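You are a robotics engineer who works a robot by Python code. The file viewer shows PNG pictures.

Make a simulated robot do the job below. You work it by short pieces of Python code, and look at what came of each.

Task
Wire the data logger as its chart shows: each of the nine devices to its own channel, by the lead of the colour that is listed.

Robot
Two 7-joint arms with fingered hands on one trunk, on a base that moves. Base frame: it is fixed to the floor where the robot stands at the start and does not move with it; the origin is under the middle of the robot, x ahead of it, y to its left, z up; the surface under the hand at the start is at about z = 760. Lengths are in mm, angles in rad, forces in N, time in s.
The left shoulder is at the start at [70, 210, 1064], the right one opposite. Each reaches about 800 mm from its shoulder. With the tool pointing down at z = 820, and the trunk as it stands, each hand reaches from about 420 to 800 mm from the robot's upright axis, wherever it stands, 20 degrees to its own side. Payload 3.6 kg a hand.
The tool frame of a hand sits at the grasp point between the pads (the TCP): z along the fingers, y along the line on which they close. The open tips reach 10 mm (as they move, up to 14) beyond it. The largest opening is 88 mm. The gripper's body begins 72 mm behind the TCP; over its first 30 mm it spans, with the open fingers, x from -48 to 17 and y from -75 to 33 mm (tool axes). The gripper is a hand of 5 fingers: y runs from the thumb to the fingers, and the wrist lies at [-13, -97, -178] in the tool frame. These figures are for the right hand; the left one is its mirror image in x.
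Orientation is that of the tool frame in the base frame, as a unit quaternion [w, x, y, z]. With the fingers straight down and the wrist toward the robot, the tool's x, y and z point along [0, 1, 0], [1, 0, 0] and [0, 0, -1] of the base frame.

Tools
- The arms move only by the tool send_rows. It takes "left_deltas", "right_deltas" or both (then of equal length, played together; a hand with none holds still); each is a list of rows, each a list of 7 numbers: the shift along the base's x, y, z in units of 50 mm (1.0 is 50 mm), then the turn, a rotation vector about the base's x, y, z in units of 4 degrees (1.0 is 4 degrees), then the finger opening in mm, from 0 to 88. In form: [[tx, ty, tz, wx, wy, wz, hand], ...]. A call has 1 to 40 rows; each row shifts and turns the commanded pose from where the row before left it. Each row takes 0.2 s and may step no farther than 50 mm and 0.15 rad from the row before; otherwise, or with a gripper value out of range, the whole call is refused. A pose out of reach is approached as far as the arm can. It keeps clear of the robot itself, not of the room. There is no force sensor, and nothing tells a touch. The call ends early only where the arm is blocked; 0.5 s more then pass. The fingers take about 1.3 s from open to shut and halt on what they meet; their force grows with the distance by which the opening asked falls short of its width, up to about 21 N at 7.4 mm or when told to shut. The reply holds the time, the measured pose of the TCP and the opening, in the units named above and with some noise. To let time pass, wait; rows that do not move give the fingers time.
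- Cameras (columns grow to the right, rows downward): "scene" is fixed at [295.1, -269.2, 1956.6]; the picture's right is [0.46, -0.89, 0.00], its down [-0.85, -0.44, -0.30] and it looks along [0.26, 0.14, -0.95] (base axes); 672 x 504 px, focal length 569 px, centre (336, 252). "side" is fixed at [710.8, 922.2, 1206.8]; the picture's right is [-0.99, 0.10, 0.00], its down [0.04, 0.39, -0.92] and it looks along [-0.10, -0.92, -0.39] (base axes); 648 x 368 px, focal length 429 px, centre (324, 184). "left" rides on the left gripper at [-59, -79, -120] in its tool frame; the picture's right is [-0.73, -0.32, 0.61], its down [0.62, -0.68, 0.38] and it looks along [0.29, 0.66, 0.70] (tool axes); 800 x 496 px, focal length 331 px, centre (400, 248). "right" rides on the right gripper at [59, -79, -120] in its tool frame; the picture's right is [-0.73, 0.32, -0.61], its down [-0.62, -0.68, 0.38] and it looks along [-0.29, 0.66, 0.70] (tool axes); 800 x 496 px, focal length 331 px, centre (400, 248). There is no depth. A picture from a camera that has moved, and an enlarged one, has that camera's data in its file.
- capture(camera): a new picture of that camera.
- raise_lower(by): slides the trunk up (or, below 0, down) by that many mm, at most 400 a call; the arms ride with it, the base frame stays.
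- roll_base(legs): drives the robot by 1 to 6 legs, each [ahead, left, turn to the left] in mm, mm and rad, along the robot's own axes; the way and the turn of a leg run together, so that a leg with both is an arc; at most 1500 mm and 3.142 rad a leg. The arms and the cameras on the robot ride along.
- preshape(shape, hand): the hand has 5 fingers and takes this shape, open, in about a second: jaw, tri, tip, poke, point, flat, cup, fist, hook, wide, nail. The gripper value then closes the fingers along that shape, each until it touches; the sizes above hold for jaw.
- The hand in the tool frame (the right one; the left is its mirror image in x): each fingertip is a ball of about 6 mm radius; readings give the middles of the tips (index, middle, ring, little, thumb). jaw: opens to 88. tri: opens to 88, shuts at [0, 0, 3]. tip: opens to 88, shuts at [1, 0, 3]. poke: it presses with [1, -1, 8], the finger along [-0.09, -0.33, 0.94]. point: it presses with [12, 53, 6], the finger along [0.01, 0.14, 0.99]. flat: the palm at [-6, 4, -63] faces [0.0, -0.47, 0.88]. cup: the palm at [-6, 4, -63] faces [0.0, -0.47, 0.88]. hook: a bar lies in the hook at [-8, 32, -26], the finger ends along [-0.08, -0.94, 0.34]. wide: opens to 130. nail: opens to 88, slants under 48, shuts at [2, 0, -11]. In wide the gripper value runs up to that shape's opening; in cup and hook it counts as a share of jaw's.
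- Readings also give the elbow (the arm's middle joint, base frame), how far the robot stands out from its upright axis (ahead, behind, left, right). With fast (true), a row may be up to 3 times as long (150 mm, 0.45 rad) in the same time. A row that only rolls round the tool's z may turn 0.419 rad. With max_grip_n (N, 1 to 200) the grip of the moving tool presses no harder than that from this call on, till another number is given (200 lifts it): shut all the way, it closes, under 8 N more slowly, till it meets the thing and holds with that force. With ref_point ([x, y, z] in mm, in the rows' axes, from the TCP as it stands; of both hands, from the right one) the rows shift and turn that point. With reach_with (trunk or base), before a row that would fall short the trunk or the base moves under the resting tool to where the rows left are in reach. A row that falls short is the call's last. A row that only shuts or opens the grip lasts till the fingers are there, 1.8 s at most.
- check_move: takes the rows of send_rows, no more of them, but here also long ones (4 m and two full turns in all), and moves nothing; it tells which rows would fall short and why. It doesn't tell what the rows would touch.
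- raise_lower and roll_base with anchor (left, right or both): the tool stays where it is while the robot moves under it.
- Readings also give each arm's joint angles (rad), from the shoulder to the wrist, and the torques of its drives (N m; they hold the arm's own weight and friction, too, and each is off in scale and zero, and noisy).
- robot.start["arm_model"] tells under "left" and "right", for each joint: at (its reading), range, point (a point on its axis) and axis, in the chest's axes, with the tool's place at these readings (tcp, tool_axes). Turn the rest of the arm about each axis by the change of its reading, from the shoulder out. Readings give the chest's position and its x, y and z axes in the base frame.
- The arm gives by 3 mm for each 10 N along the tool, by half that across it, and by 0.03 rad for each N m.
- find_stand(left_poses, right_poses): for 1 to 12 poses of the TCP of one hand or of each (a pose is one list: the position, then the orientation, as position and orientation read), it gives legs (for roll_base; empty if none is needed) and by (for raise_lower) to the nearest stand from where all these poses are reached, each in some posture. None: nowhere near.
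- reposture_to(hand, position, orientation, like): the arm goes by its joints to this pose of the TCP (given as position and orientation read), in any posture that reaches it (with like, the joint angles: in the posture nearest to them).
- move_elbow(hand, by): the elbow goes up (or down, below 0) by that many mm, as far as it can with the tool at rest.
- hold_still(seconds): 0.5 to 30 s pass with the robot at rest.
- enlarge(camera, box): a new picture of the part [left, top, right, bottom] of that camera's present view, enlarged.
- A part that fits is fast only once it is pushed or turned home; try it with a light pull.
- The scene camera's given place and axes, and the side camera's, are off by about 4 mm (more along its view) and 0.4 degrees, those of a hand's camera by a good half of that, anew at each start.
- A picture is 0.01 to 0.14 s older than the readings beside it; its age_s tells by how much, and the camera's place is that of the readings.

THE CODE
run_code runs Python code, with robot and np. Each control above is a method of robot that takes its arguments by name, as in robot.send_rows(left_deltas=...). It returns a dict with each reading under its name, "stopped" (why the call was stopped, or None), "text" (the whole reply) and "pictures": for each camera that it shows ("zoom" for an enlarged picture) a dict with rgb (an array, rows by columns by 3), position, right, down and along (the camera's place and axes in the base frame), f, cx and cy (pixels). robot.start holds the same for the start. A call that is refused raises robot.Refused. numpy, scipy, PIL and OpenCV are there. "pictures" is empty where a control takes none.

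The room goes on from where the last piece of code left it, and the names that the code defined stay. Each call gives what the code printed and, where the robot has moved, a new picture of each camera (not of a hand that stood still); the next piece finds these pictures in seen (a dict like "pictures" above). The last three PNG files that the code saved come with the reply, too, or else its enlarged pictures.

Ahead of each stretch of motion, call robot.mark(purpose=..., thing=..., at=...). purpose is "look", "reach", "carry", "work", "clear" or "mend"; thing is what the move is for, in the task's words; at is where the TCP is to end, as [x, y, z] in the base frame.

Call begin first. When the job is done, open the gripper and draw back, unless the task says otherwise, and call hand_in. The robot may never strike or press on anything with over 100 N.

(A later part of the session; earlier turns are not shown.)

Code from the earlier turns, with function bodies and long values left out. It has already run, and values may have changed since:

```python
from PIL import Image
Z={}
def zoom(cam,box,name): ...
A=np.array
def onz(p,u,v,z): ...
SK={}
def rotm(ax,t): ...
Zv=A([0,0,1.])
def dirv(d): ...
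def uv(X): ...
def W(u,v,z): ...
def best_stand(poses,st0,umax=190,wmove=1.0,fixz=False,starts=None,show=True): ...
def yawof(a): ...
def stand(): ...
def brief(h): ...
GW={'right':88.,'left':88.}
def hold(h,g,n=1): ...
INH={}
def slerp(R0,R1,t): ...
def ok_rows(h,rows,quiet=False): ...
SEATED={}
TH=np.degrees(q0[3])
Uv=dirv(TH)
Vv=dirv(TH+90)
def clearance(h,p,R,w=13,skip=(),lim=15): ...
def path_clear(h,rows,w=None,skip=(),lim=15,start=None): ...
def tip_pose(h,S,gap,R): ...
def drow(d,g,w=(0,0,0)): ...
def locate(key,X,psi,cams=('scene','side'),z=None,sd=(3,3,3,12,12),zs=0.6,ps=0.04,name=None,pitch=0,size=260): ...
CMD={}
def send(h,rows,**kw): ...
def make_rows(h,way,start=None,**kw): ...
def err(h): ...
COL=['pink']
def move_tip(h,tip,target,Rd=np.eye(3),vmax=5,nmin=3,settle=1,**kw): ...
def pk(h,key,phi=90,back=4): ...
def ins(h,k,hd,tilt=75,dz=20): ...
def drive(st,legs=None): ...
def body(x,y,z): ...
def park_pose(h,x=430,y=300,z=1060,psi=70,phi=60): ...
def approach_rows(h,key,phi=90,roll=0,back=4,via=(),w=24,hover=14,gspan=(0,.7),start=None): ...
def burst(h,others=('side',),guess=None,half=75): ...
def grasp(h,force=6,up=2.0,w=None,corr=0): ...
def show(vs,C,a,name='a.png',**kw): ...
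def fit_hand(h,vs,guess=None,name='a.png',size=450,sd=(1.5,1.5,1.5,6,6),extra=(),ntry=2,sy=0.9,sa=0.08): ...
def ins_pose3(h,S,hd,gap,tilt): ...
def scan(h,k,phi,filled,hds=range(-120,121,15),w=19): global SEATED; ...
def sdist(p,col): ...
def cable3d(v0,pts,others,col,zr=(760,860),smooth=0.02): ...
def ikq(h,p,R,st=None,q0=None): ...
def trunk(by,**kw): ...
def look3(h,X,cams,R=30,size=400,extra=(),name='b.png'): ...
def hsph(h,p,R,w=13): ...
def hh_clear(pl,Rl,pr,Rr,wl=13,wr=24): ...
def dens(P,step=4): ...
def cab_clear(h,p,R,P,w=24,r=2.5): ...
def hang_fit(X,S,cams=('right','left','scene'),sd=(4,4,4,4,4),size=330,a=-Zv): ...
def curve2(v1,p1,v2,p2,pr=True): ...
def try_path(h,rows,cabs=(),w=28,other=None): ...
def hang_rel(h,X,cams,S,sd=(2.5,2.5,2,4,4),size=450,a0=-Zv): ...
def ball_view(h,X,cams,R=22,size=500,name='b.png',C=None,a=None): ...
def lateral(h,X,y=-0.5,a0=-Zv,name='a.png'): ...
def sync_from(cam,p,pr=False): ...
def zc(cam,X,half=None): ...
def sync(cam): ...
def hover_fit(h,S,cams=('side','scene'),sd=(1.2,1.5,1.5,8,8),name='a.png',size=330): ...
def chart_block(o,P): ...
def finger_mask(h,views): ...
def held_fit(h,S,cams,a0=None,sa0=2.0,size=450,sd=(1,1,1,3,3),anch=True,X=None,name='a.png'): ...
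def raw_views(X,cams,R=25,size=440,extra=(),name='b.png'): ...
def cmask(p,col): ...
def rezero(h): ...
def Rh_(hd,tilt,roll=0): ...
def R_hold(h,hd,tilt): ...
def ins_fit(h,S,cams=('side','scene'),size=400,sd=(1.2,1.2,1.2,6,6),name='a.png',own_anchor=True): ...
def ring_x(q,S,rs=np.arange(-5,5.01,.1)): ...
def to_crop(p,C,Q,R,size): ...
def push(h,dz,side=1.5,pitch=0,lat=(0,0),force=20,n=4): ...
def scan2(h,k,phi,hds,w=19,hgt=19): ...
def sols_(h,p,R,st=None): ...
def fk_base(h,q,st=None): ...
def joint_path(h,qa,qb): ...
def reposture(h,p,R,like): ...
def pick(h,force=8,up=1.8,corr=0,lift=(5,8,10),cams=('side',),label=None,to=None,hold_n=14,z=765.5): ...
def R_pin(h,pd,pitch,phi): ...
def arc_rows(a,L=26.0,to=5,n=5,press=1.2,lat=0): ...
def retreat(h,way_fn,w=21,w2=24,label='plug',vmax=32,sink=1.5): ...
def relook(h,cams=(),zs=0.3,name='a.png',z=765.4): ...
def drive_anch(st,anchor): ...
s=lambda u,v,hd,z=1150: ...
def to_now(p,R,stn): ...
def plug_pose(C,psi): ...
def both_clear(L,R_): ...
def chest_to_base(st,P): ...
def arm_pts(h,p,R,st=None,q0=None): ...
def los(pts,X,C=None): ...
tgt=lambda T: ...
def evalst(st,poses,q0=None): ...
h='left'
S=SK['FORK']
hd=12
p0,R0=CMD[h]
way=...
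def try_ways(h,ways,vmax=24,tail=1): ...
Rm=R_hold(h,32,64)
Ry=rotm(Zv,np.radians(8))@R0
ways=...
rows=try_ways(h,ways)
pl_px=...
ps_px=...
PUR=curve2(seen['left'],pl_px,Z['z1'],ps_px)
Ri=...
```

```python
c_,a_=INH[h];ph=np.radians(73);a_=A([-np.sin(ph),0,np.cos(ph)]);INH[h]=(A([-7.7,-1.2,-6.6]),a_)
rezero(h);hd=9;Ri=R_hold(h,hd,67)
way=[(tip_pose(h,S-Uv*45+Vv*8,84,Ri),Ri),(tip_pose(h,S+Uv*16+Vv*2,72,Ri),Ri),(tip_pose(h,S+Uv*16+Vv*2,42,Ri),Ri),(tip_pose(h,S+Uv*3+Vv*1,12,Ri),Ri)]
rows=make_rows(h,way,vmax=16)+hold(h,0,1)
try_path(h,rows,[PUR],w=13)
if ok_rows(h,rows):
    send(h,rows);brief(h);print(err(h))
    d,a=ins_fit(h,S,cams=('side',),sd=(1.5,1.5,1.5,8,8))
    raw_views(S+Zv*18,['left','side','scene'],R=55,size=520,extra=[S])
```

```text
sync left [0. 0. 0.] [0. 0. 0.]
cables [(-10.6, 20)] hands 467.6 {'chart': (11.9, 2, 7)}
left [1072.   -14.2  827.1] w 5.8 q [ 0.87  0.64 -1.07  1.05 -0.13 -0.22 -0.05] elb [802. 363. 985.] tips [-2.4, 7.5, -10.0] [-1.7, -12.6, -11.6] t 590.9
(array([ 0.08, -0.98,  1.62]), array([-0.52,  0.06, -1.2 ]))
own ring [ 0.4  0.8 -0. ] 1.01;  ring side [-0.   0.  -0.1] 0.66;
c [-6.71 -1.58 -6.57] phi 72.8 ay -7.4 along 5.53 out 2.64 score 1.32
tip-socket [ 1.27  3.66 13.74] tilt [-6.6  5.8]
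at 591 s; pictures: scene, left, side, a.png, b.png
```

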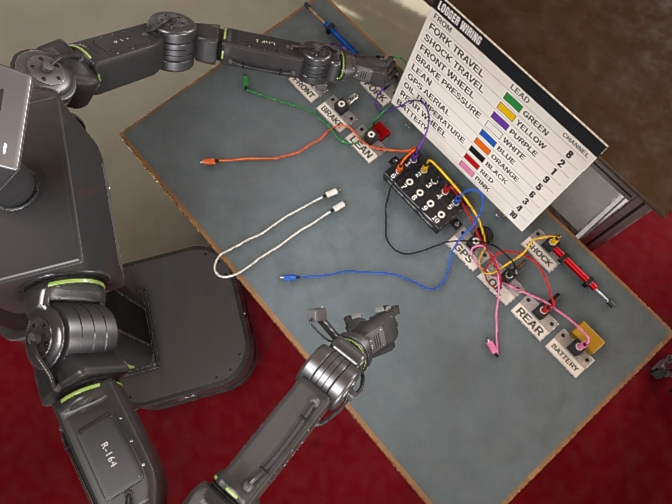

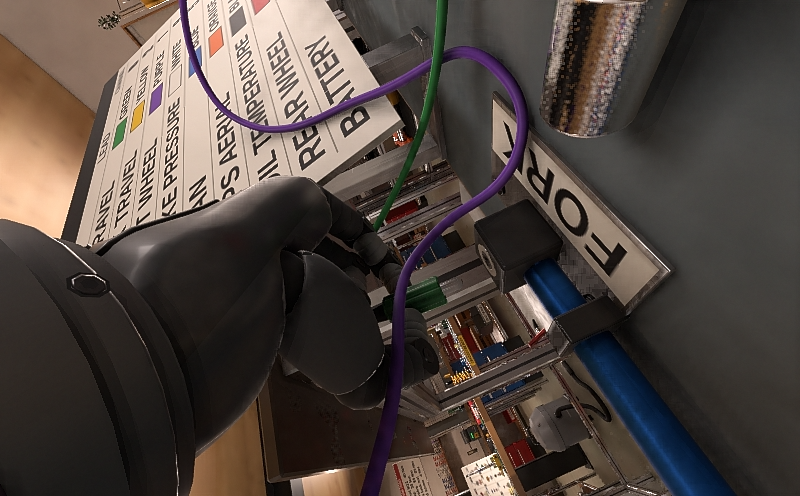

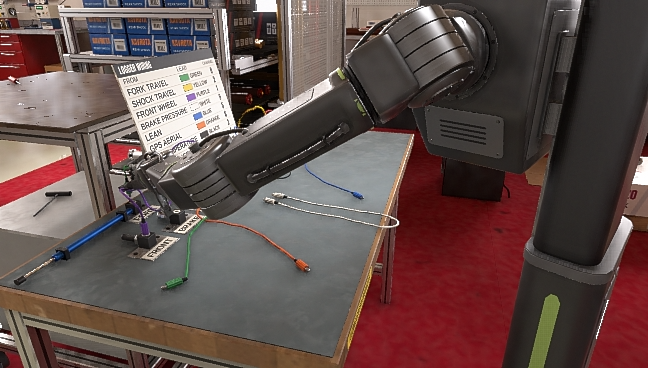

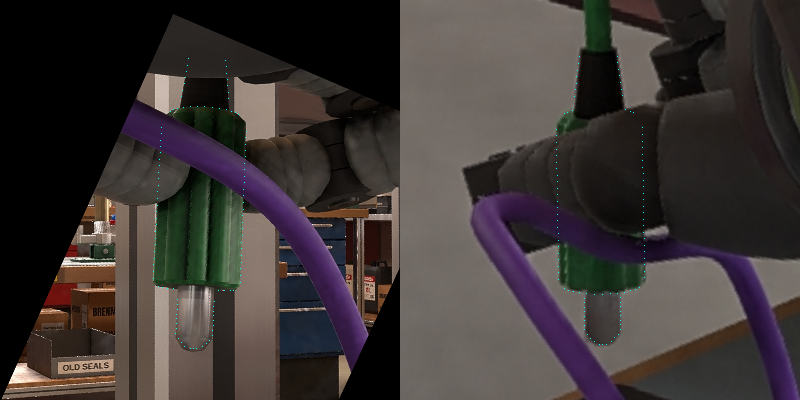

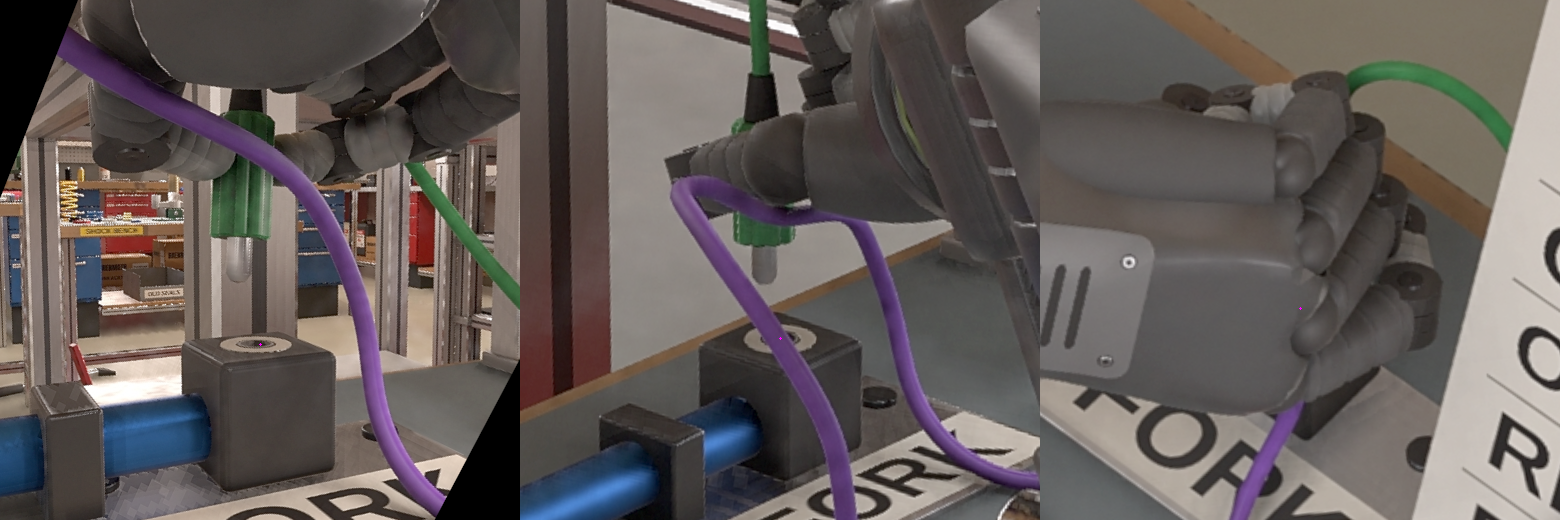

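```python
f=dirv(TH+hd);l=np.cross(Zv,f)
Rd=rotm(f,np.radians(-3.5))@rotm(l,np.radians(-1.5))
print(uv(Rd@a*57.3),clearance(h,tip_pose(h,S,-10,Rd@CMD[h][1]),Rd@CMD[h][1],lim=25))
move_tip(h,S+d,S+Zv*3,Rd,vmax=4,nmin=3,settle=1);brief(h);print(err(h))
d,a=ins_fit(h,S,cams=('side',),sd=(1.2,1.2,1.2,5,5))
raw_views(S+Zv*14,['left','side'],R=28,size=620,extra=[S])
```

```text
[ -4.6   2.6 -57.1] {'table': (12.1, 27), 'chart': (11.2, 3), 'BRAKE': (17.9, 27), 'FORK': (11.2, 17), 'plugFRONT': (18.0, 26)}
left [1067.8  -14.9  816.1] w 5.8 q [ 0.75  0.57 -0.85  1.   -0.3  -0.13 -0.04] elb [779. 360. 964.] tips [-2.4, 7.5, -10.0] [-1.7, -12.6, -11.6] t 592.5
(array([-1.28, -0.43,  0.9 ]), array([-0.52,  0.07, -1.35]))
own ring [ 0.5  1.  -0.2] 0.61;  ring side [-0.1  0.  -0.2] 0.41;
c [-7.15 -2.34 -7.73] phi 74.2 ay -8.0 along 5.66 out 1.55 score 1.04
tip-socket [-0.52  0.46  2.2 ] tilt [-6.1  3.1]
at 592 s; pictures: scene, left, side, a.png, b.png
```

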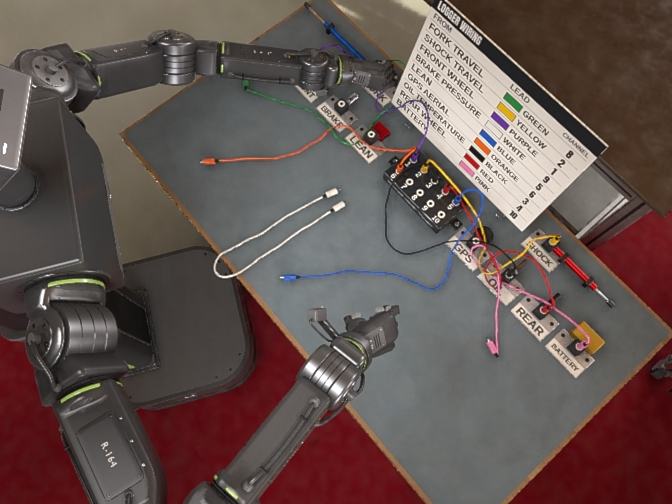

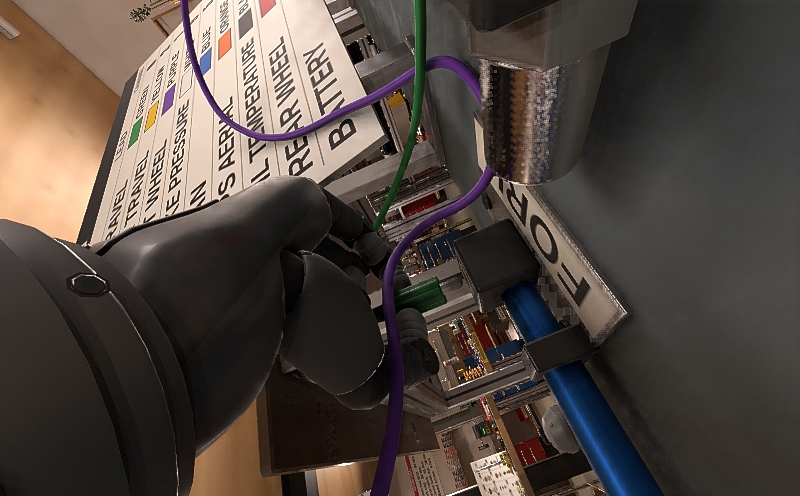

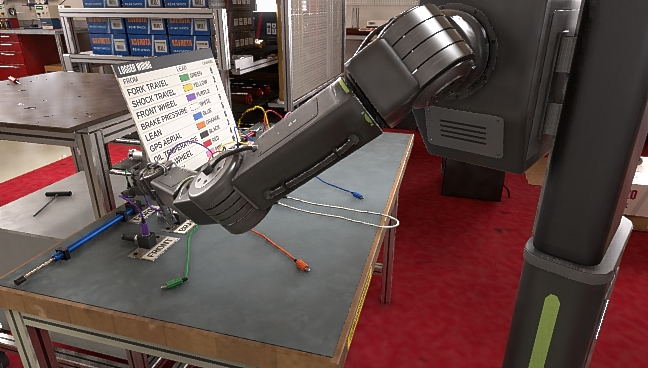

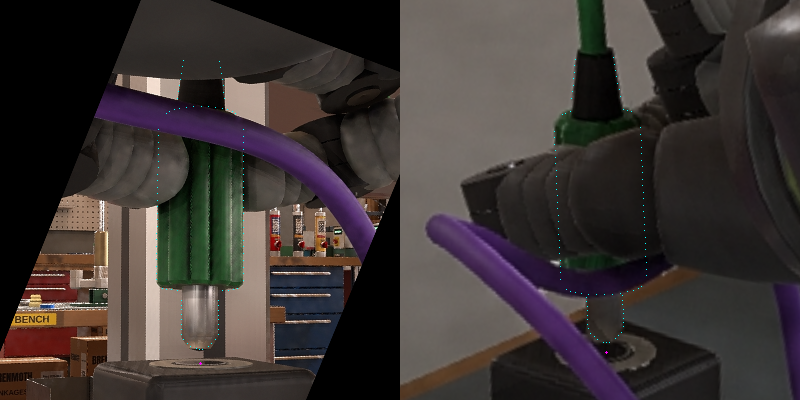

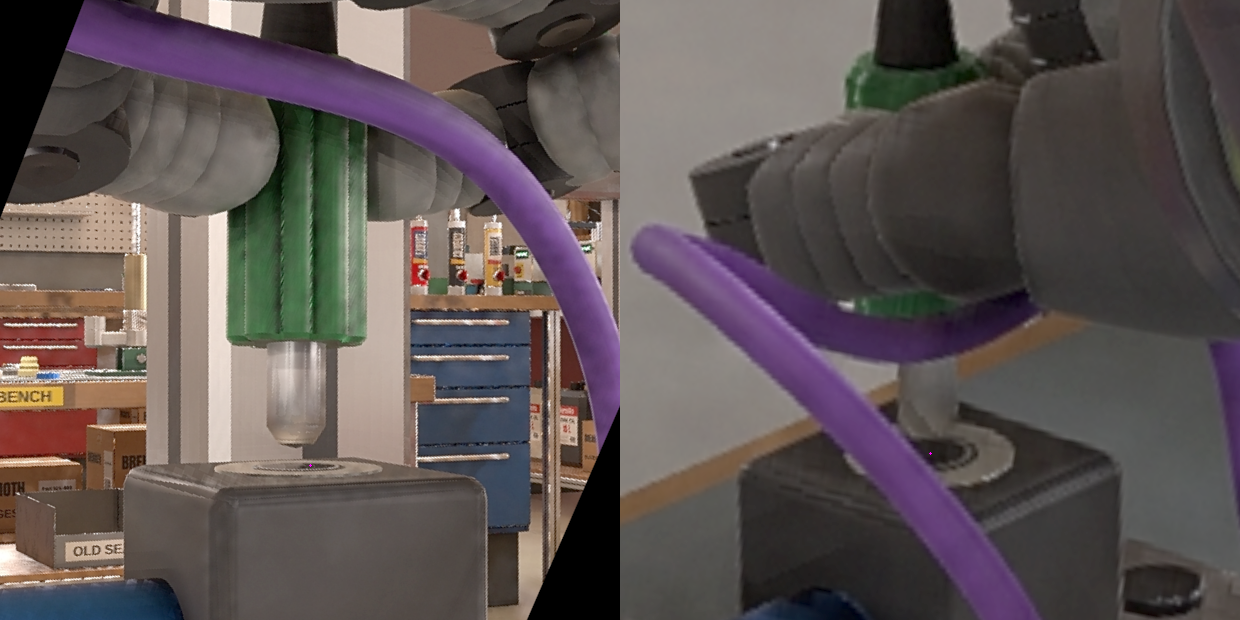

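```python
robot.mark(purpose='work',thing='green plug into FORK',at=(CMD[h][0]-Zv*12).tolist())
g=dirv(TH-22)
send(h,[drow(Uv*0.6-Vv*0.45-Zv*1.2,0),drow(-Zv*1.7,0),drow(-Zv*1.5,0),drow(-g*1.2-Zv*0.9,0),drow(-g*1.2-Zv*0.9,0)]+hold(h,0,1));print(err(h));brief(h)
vs=raw_views(S+Zv*14,['left','side'],R=28,size=620,extra=[S,S+Zv*26])
```

```text
(array([-0.64, -2.45,  2.2 ]), array([-0.52,  0.07, -1.35]))
left [1067.1  -15.9  811.2] w 5.4 q [ 0.73  0.55 -0.82  0.99 -0.33 -0.12 -0.05] elb [776. 358. 956.] tips [-5.0, 7.3, -9.0] [-0.4, -10.8, -11.9] t 594.1
at 594 s; pictures: scene, left, side, b.png
```

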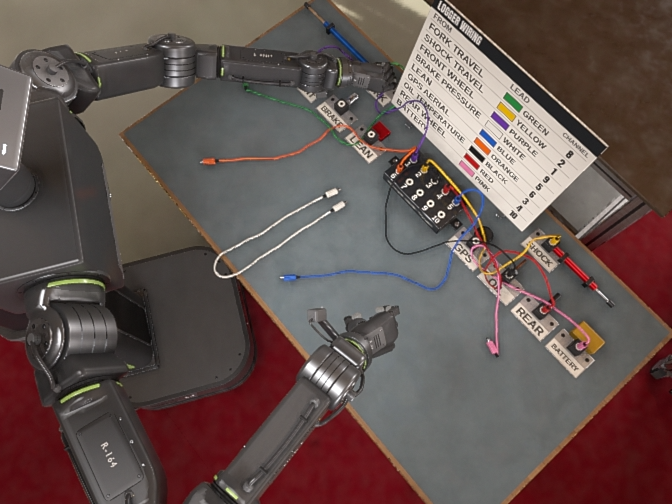

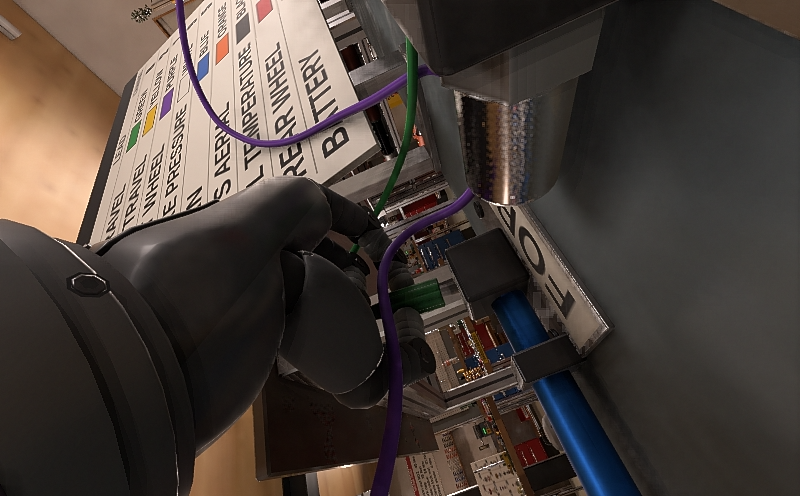

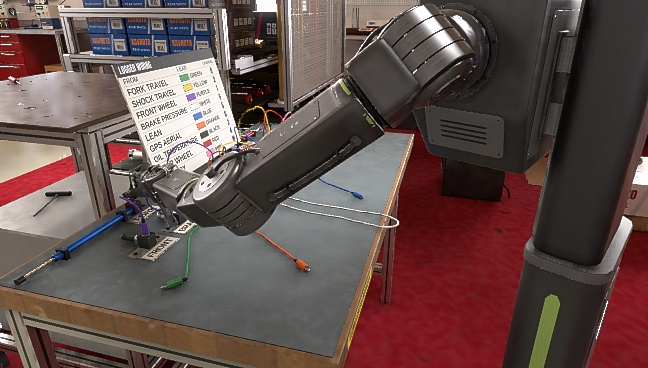

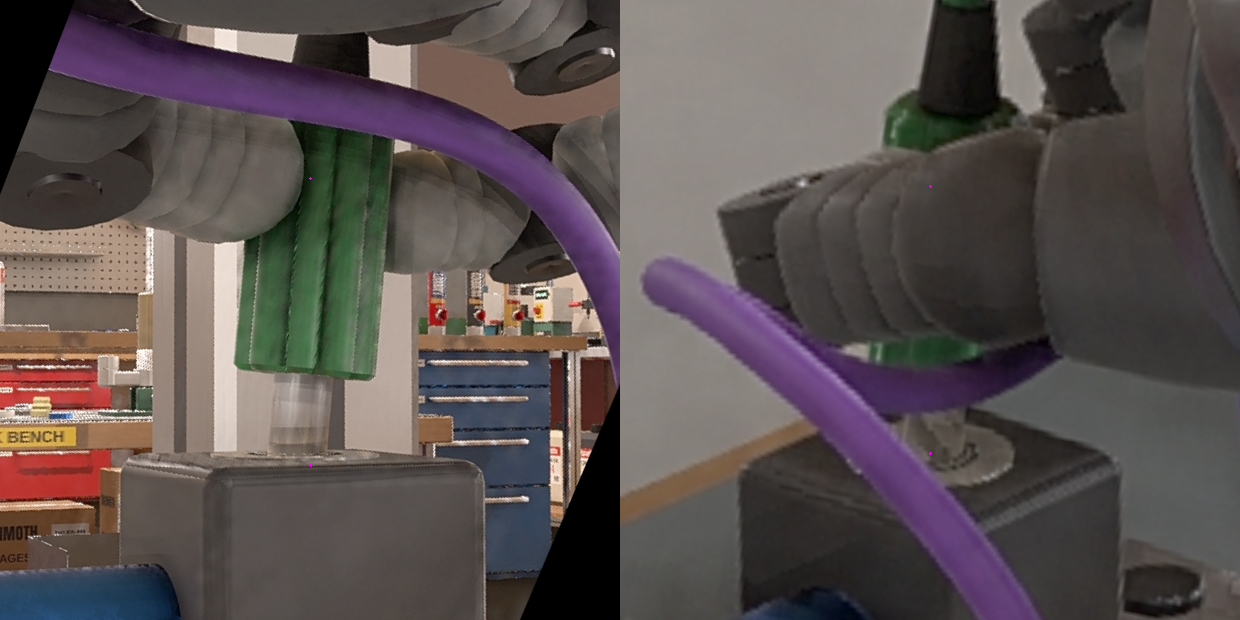

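```python
send(h,[drow(Uv*0.3+Vv*1.8-Zv*1,0)])
push(h,8.5,side=0,lat=(0.3,1.4),n=4,force=18)
vs=raw_views(S+Zv*14,['left','side'],R=28,size=620,extra=[S,S+Zv*26]);brief(h)
```

```text
dF [-9.   2.6  9. ] [-0.78 -2.1   7.1 ]
left [1068.3  -11.   806.7] w 5.0 q [ 0.72  0.54 -0.8   0.96 -0.35 -0.1  -0.05] elb [775. 354. 953.] tips [-2.4, 7.4, -10.6] [-0.6, -10.7, -11.3] t 595.9
at 596 s; pictures: scene, right, left, side, b.png
```

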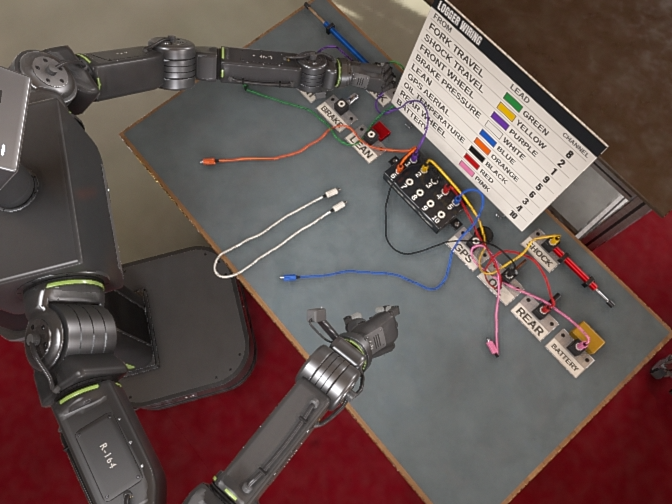

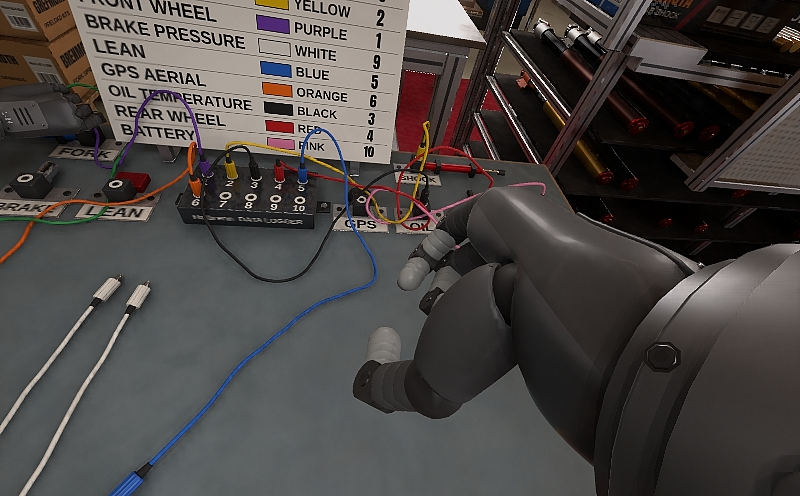

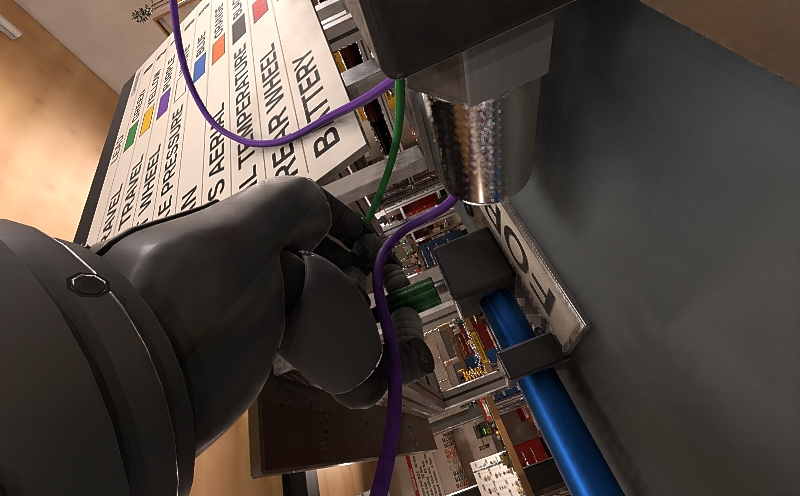

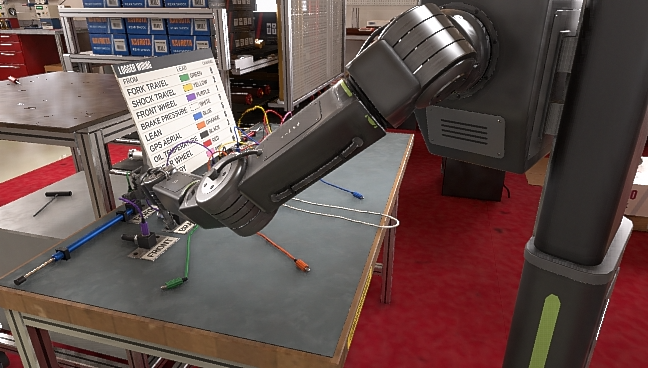

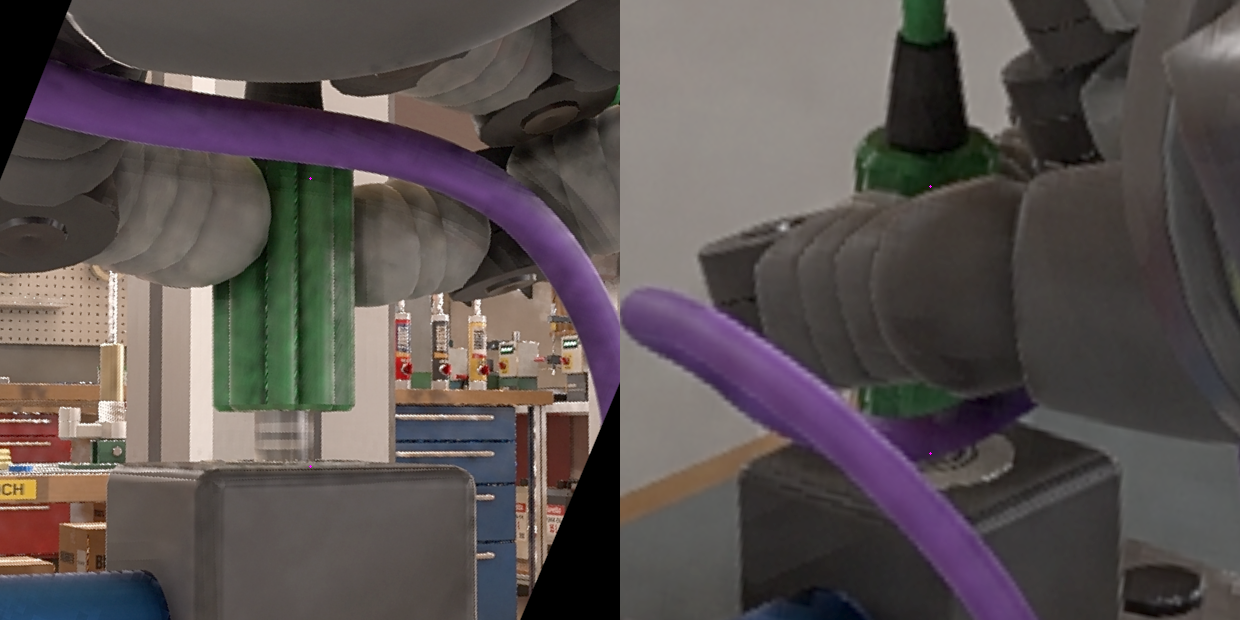

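```python
push(h,6.3,side=0,lat=(0,0.4),n=3,force=18)
vs=raw_views(S+Zv*14,['left','side'],R=28,size=620,extra=[S,S+Zv*26]);brief(h)
```

```text
dF [-1.6  0.6  1.8] [-2.03 -2.17  8.2 ]
left [1067.1  -11.2  801.2] w 5.0 q [ 0.71  0.52 -0.77  0.94 -0.36 -0.08 -0.06] elb [771. 350. 948.] tips [-2.4, 7.4, -10.6] [-0.6, -10.7, -11.3] t 597.0
at 597 s; pictures: scene, left, side, b.png
```

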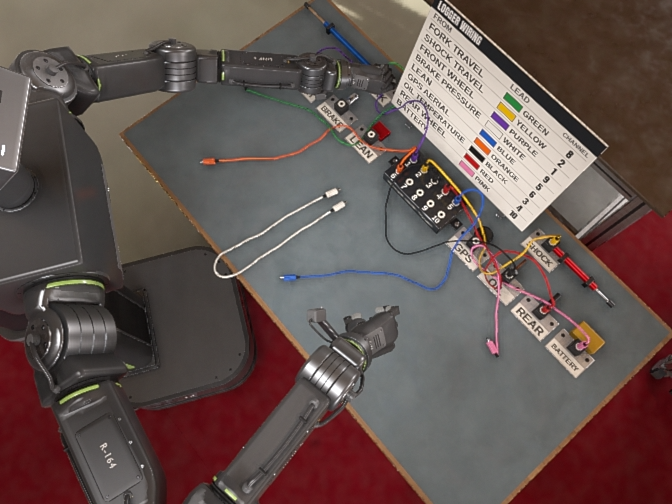

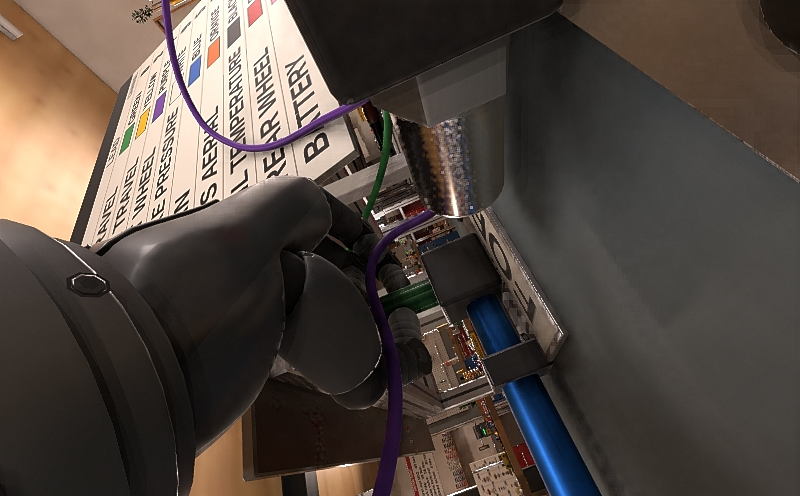

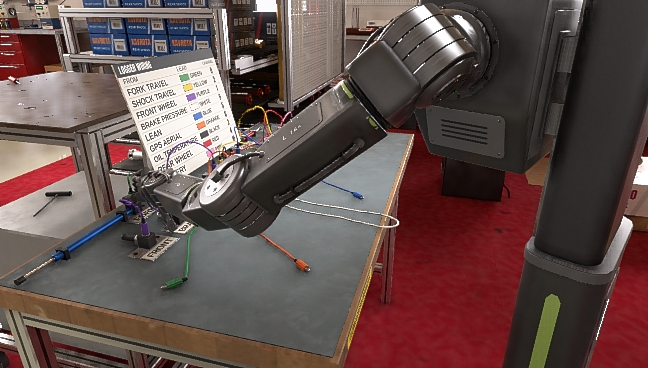

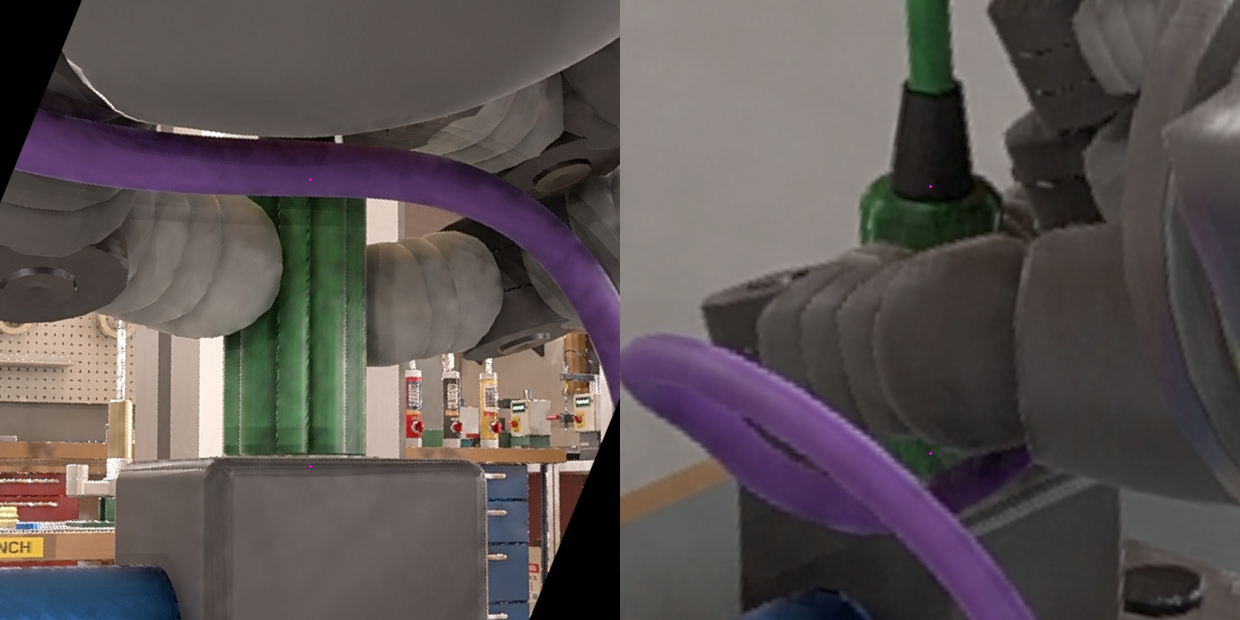

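```python
SEATED['FORK']='green'
h='left';pp,Rp=park_pose('left',520,230,1080,90,60)
ok=retreat(h,lambda pm,R0,f:[(pm-f*22+Zv*9,R0),(pm-f*42+Zv*50,slerp(R0,Rp,.08)),(pm-f*75+Zv*135,slerp(R0,Rp,.4)),(pp,Rp)],w=21,w2=24,label='green plug in FORK')
zoom('scene',[190,30,420,200],'z1');Image.fromarray(Z['z1']['rgb']).save('b.png')
zoom('side',[100,150,330,300],'z2');Image.fromarray(Z['z2']['rgb']).save('c.png')
```

```text
21 {'table': (12.3, 27, 0), 'chart': (7.0, 2, 0), 'FORK': (11.5, 17, 0), 'plugFORK': (7.2, 0, 0)}
left [ 857.4   90.1 1081. ] w 23.8 q [ 1.02  1.14 -0.64  2.    1.39 -1.23  0.92] elb [ 831.  492. 1093.] tips [-2.4, 17.8, -11.0] [-2.2, -18.3, -11.3] t 602.3
at 602 s; pictures: scene, left, side, b.png, z2.png, c.png
```

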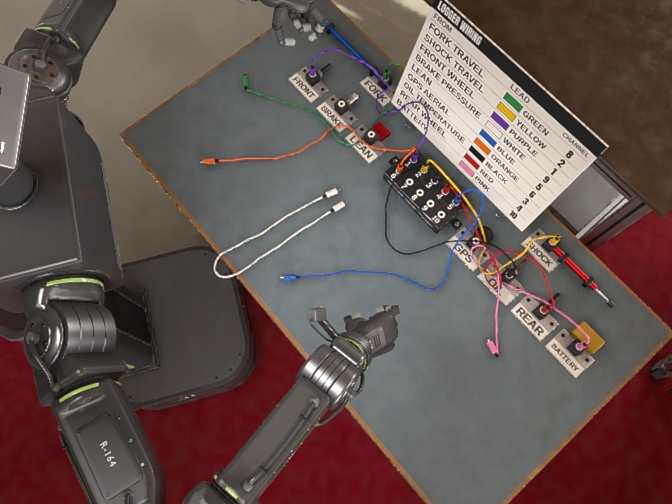

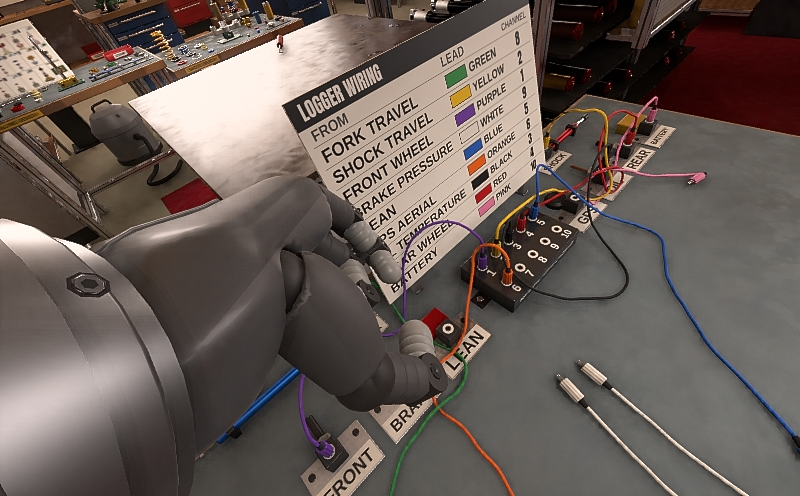

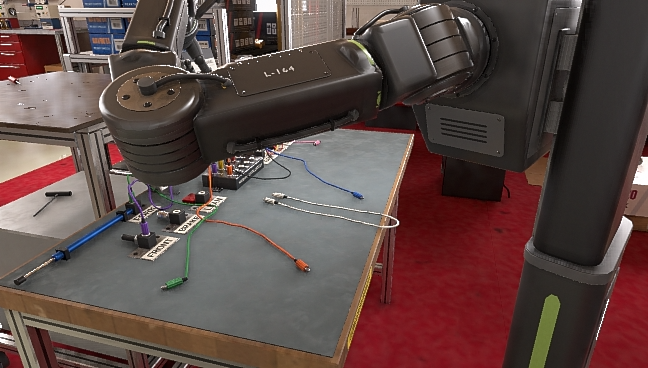

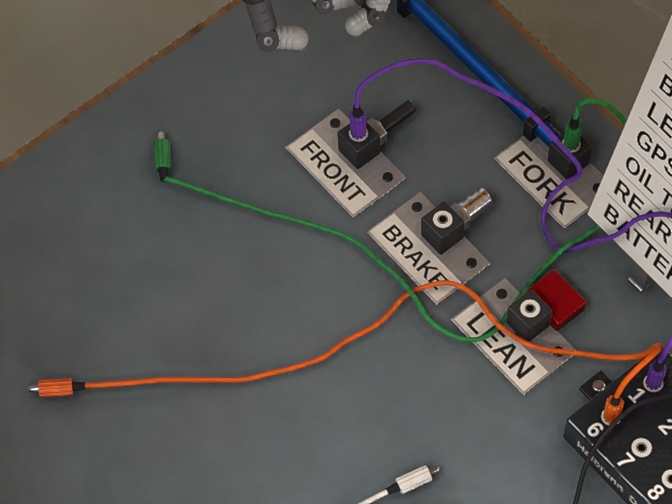

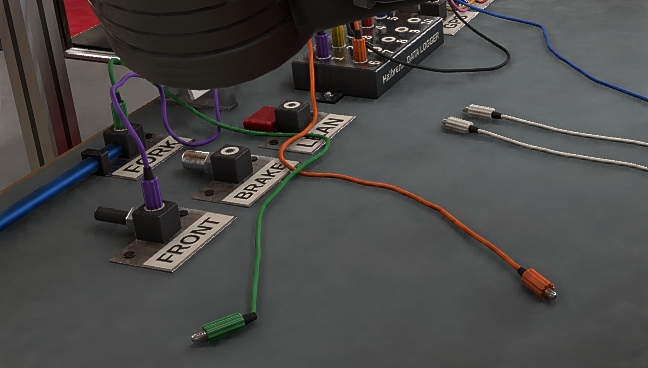

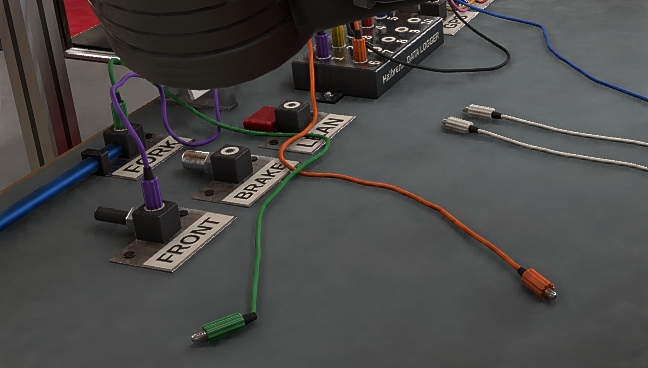

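```python
COL[0]='green'
X=onz(Z['z1'],163,155,765.4);Xt=onz(Z['z1'],162,132,765.4);im=locate(('green',1),X,yawof(Xt-X),sd=(3,3,3,10,10),name='a.png')
hds=list(range(-75,61,15));print('hd     ',' '.join('%3d'%x for x in hds))
for k,fill in [('8',[]),('9',['8']),('10',['8','9']),('9',['8','10']),('BRAKE',[]),('LEAN',['BRAKE']),('BRAKE',['LEAN'])]:
    for hh in('right','left'): print('%-5s%s '%(k,hh[0]),scan(hh,k,68,list(SEATED)+fill,hds),fill)
P1=pk('right',('green',1),65,6);P2=ins('right','8',-20,67)
best_stand([P1,P2],stand(),umax=170,starts=[s(150,450,-10,1150),s(150,600,-15,1150)])
best_stand([P1],stand(),umax=170,starts=[s(150,450,-10,1150),s(150,600,-15,1150)])
```

```text
('green', 1) uv [733.1 604.4 765.1] psi(table) 54.8 pitch 0.7 score 2.22 212 0.04
hd      -75 -60 -45 -30 -15   0  15  30  45  60
8    r   -4  -4   3   8  10  10  10  10  10  -4 []
8    l   -7  -9  -5   1  10  10  10  10  10   3 []
9    r   -4   2  -1  -8  -7  -4   1   8  10   4 ['8']
9    l   -5  -7  -2  -7  -8  -6   0   8  10   3 ['8']
10   r   -4  -4  -1  -8  -7  -4   1   8  10   4 ['8', '9']
10   l  -11 -11  -6  -7  -8  -6   0   8  10  10 ['8', '9']
9    r   -4   2  -1  -8  -7  -7  -8  -7  -2   4 ['8', '10']
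9    l   -5  -7  -2  -7  -8  -6  -7  -8   0   2 ['8', '10']
BRAKEr   10  10  10  10  10  10  10  10   8   5 []
BRAKEl    0  -8   1  10  10  10  10  10  10  10 []
LEAN r   10  10  10  10  10  10  10   6 -14 -14 ['BRAKE']
LEAN l    0  -8   1  10  10  10  10  10  10  10 ['BRAKE']
BRAKEr   10  10  10  10  10  10  10  10   1  -8 ['LEAN']
BRAKEl    0  -8   1  10  10  10  10  10  10  10 ['LEAN']
stand [ 222.  376.   -3. 1133.] uv [ 66.8 431.6] rel 19 cost 1.66
   right [ 1.18  0.1  -1.64  0.88  0.5  -1.12  2.26] margin 0.29 elbow z 1010
   right [ 0.68  1.04 -0.93  0.98 -0.    0.16 -0.06] margin 0.94 elbow z 1003
stand [ 359.  571.  -31. 1174.] uv [121.2 663.4] rel -9 cost 0.63
   right [ 0.92  0.13 -1.41  1.12  0.22 -0.98  1.91] margin 0.43 elbow z 989
at 602 s; pictures: a.png
```

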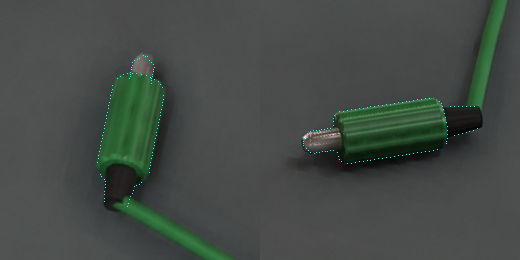

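```python
P2=ins('right','8',-22,67)
for (u_,v_,hd_,z) in [(170,415,10,1150),(170,415,20,1150),(150,415,0,1150),(170,350,20,1150),(150,480,5,1150),(180,300,25,1130),(150,520,-5,1150)]:
    print((u_,v_,hd_,z),evalst(s(u_,v_,hd_,z),[P1,P2]))
```

```text
(170, 415, 10, 1150) [([0.54, -0.31, -0.68, 1.06, -0.54, -1.26, 1.75], 0.05), ([0.36, 0.98, -0.65, 1.44, 0.02, -0.12, -0.27], 0.0)]
(170, 415, 20, 1150) [([0.42, -0.21, -0.48, 1.29, -0.61, -1.31, 1.67], 0.03), ([-0.11, 1.09, -0.22, 1.54, -0.49, -0.12, 0.29], 0.0)]
(150, 415, 0, 1150) [([1.08, -0.37, -1.74, 0.63, 0.45, -1.09, 2.24], 26.04), ([0.78, 0.75, -1.06, 1.17, 0.37, -0.05, -0.59], 0.0)]
(170, 350, 20, 1150) [([0.63, -0.28, -0.65, 0.95, -0.53, -1.3, 1.89], 0.03), ([0.41, 1.24, -0.98, 1.64, -0.71, -0.43, 0.75], 0.0)]
(150, 480, 5, 1150) [([0.53, -0.22, -0.7, 1.14, -0.43, -1.23, 1.66], 0.03), ([0.6, 0.89, -0.78, 1.12, -0.8, 0.15, 0.52], 0.0)]
(180, 300, 25, 1130) [([0.71, -0.32, -0.62, 0.87, -0.54, -1.36, 1.94], 0.04), ([-0.0, 1.21, -0.49, 1.82, -0.46, -0.53, 0.4], 0.0)]
(150, 520, -5, 1150) [([0.59, -0.26, -0.83, 1.06, -0.34, -1.16, 1.63], 0.07), ([0.82, 0.6, -0.79, 0.75, -0.86, 0.39, 0.37], 0.0)]
at 602 s; pictures: none, as the robot has not moved
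```

```python
h='right';key=('green',1);STN=s(168,390,22,stand()[3])
robot.mark(purpose='reach',thing='second green plug',at=P1[1].tolist())
drive(STN);rezero(h)
rows=approach_rows(h,key,65,0,back=6,w=24,via=[(W(740,520,900),.75)])
print(both_clear([],rows),ok_rows(h,rows))
```

```text
stand [169.4 387. ] 21.7 1151.0 [array([-0.26, -0.42,  1.4 ]), array([-0.07, -0.17,  0.7 ])]
sync right [0.86 0.84 1.76] [0.12 0.22 0.27]
12 rows; path {'table': (14.6, 0, 11)} at grasp {'table': (0.8, 0)}
187.9 True
at 605 s; pictures: scene, right, left, side
```

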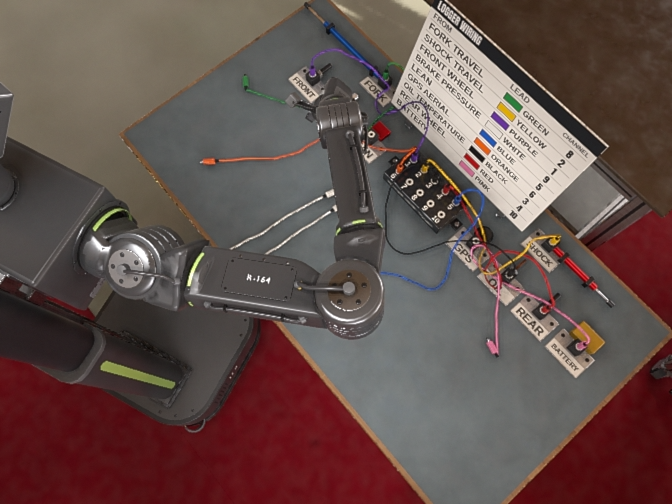

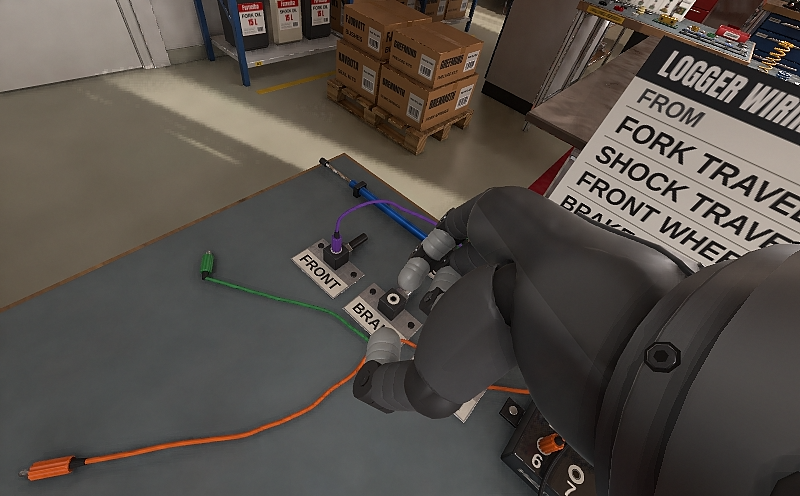

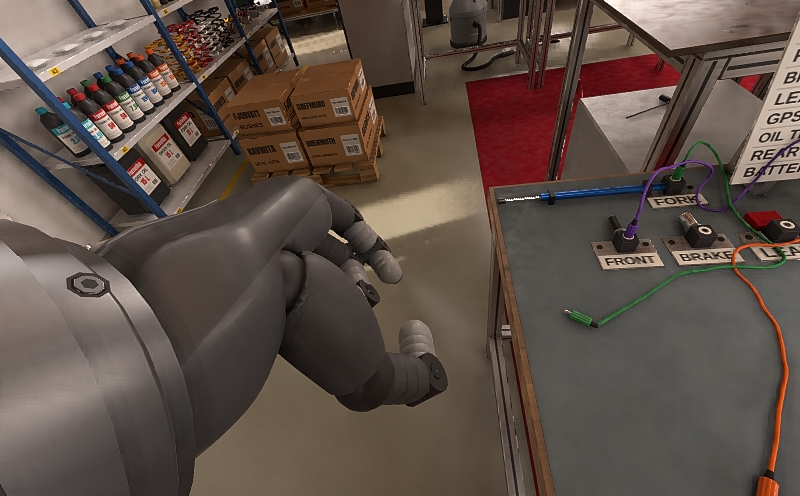

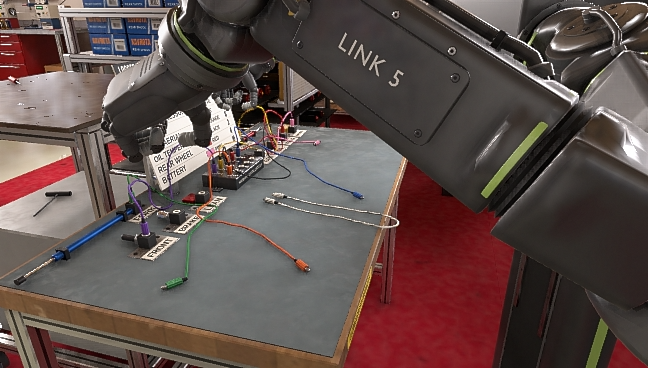

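```python
send(h,rows+hold(h,24,1));GW[h]=24;brief(h);print(err(h))
relook(h,cams=('side',))
```

```text
right [900.2 288.9 769.6] w 22.9 q [ 1.34  0.08 -2.03  1.27  0.7  -1.31  2.72] elb [ 667.   90. 1068.] tips [1.6, 18.3, -9.6] [1.2, -18.6, -11.3] t 608.7
(array([-2.76,  1.06, -0.05]), array([0.11, 0.6 , 0.27]))
relook shift [-1.7  0.7  0.6] dpsi -0.1 score 1.66
at 609 s; pictures: scene, right, side, a.png
```

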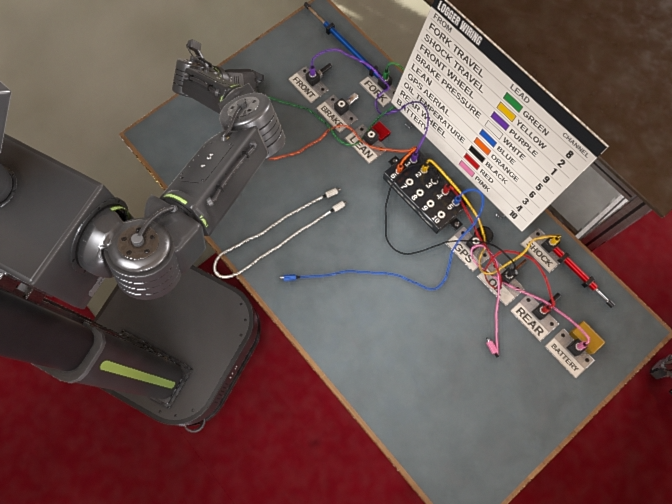

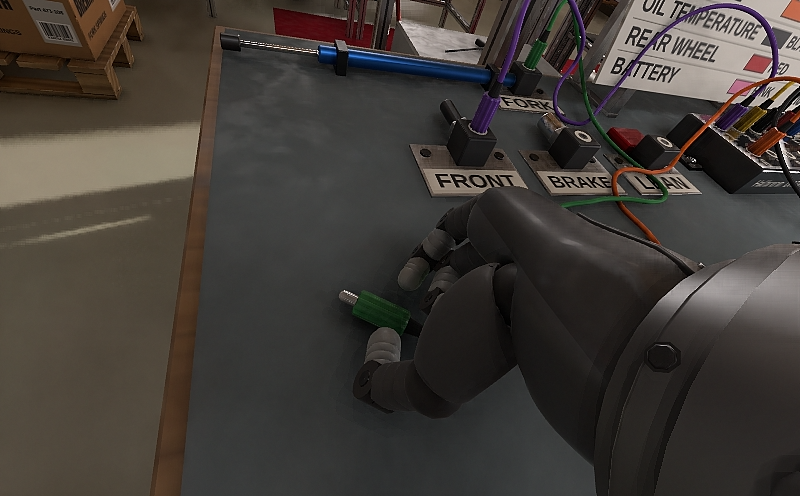

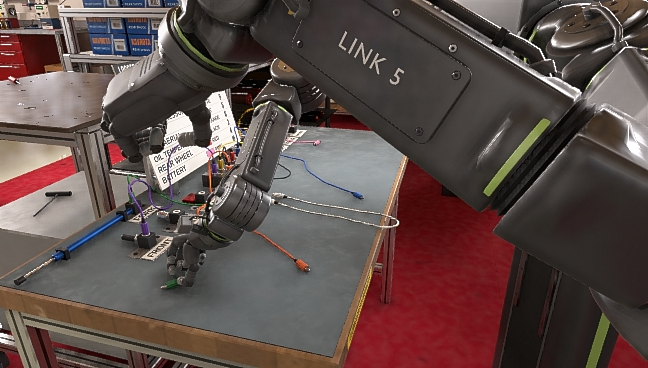

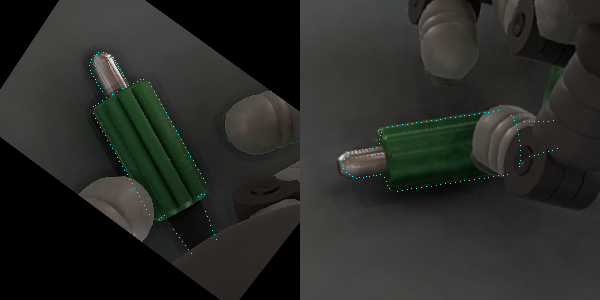

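```python
pick(h,label='green plug to channel 8',to='8',up=1.1,cams=('side',))
```

```text
sync right [0. 0. 0.] [-0.  0.  0.]
closed err [ 1.12 -2.07 -0.59] z [764.9 766.1] dF [-2.6 -1.9  7.2]
right [902.7 287.  755. ] w 12.1 q [ 1.31  0.06 -2.03  1.22  0.69 -1.28  2.7 ] elb [ 667.   93. 1060.] tips [2.9, 9.8, -9.7] [1.7, -13.4, -11.3] t 611.0
c [ 6.36 -2.76 -8.07] phi 68.1 ay -4.2 along 4.63 out 1.03 score 1.46
at 612 s; pictures: scene, right, side, a.png
```

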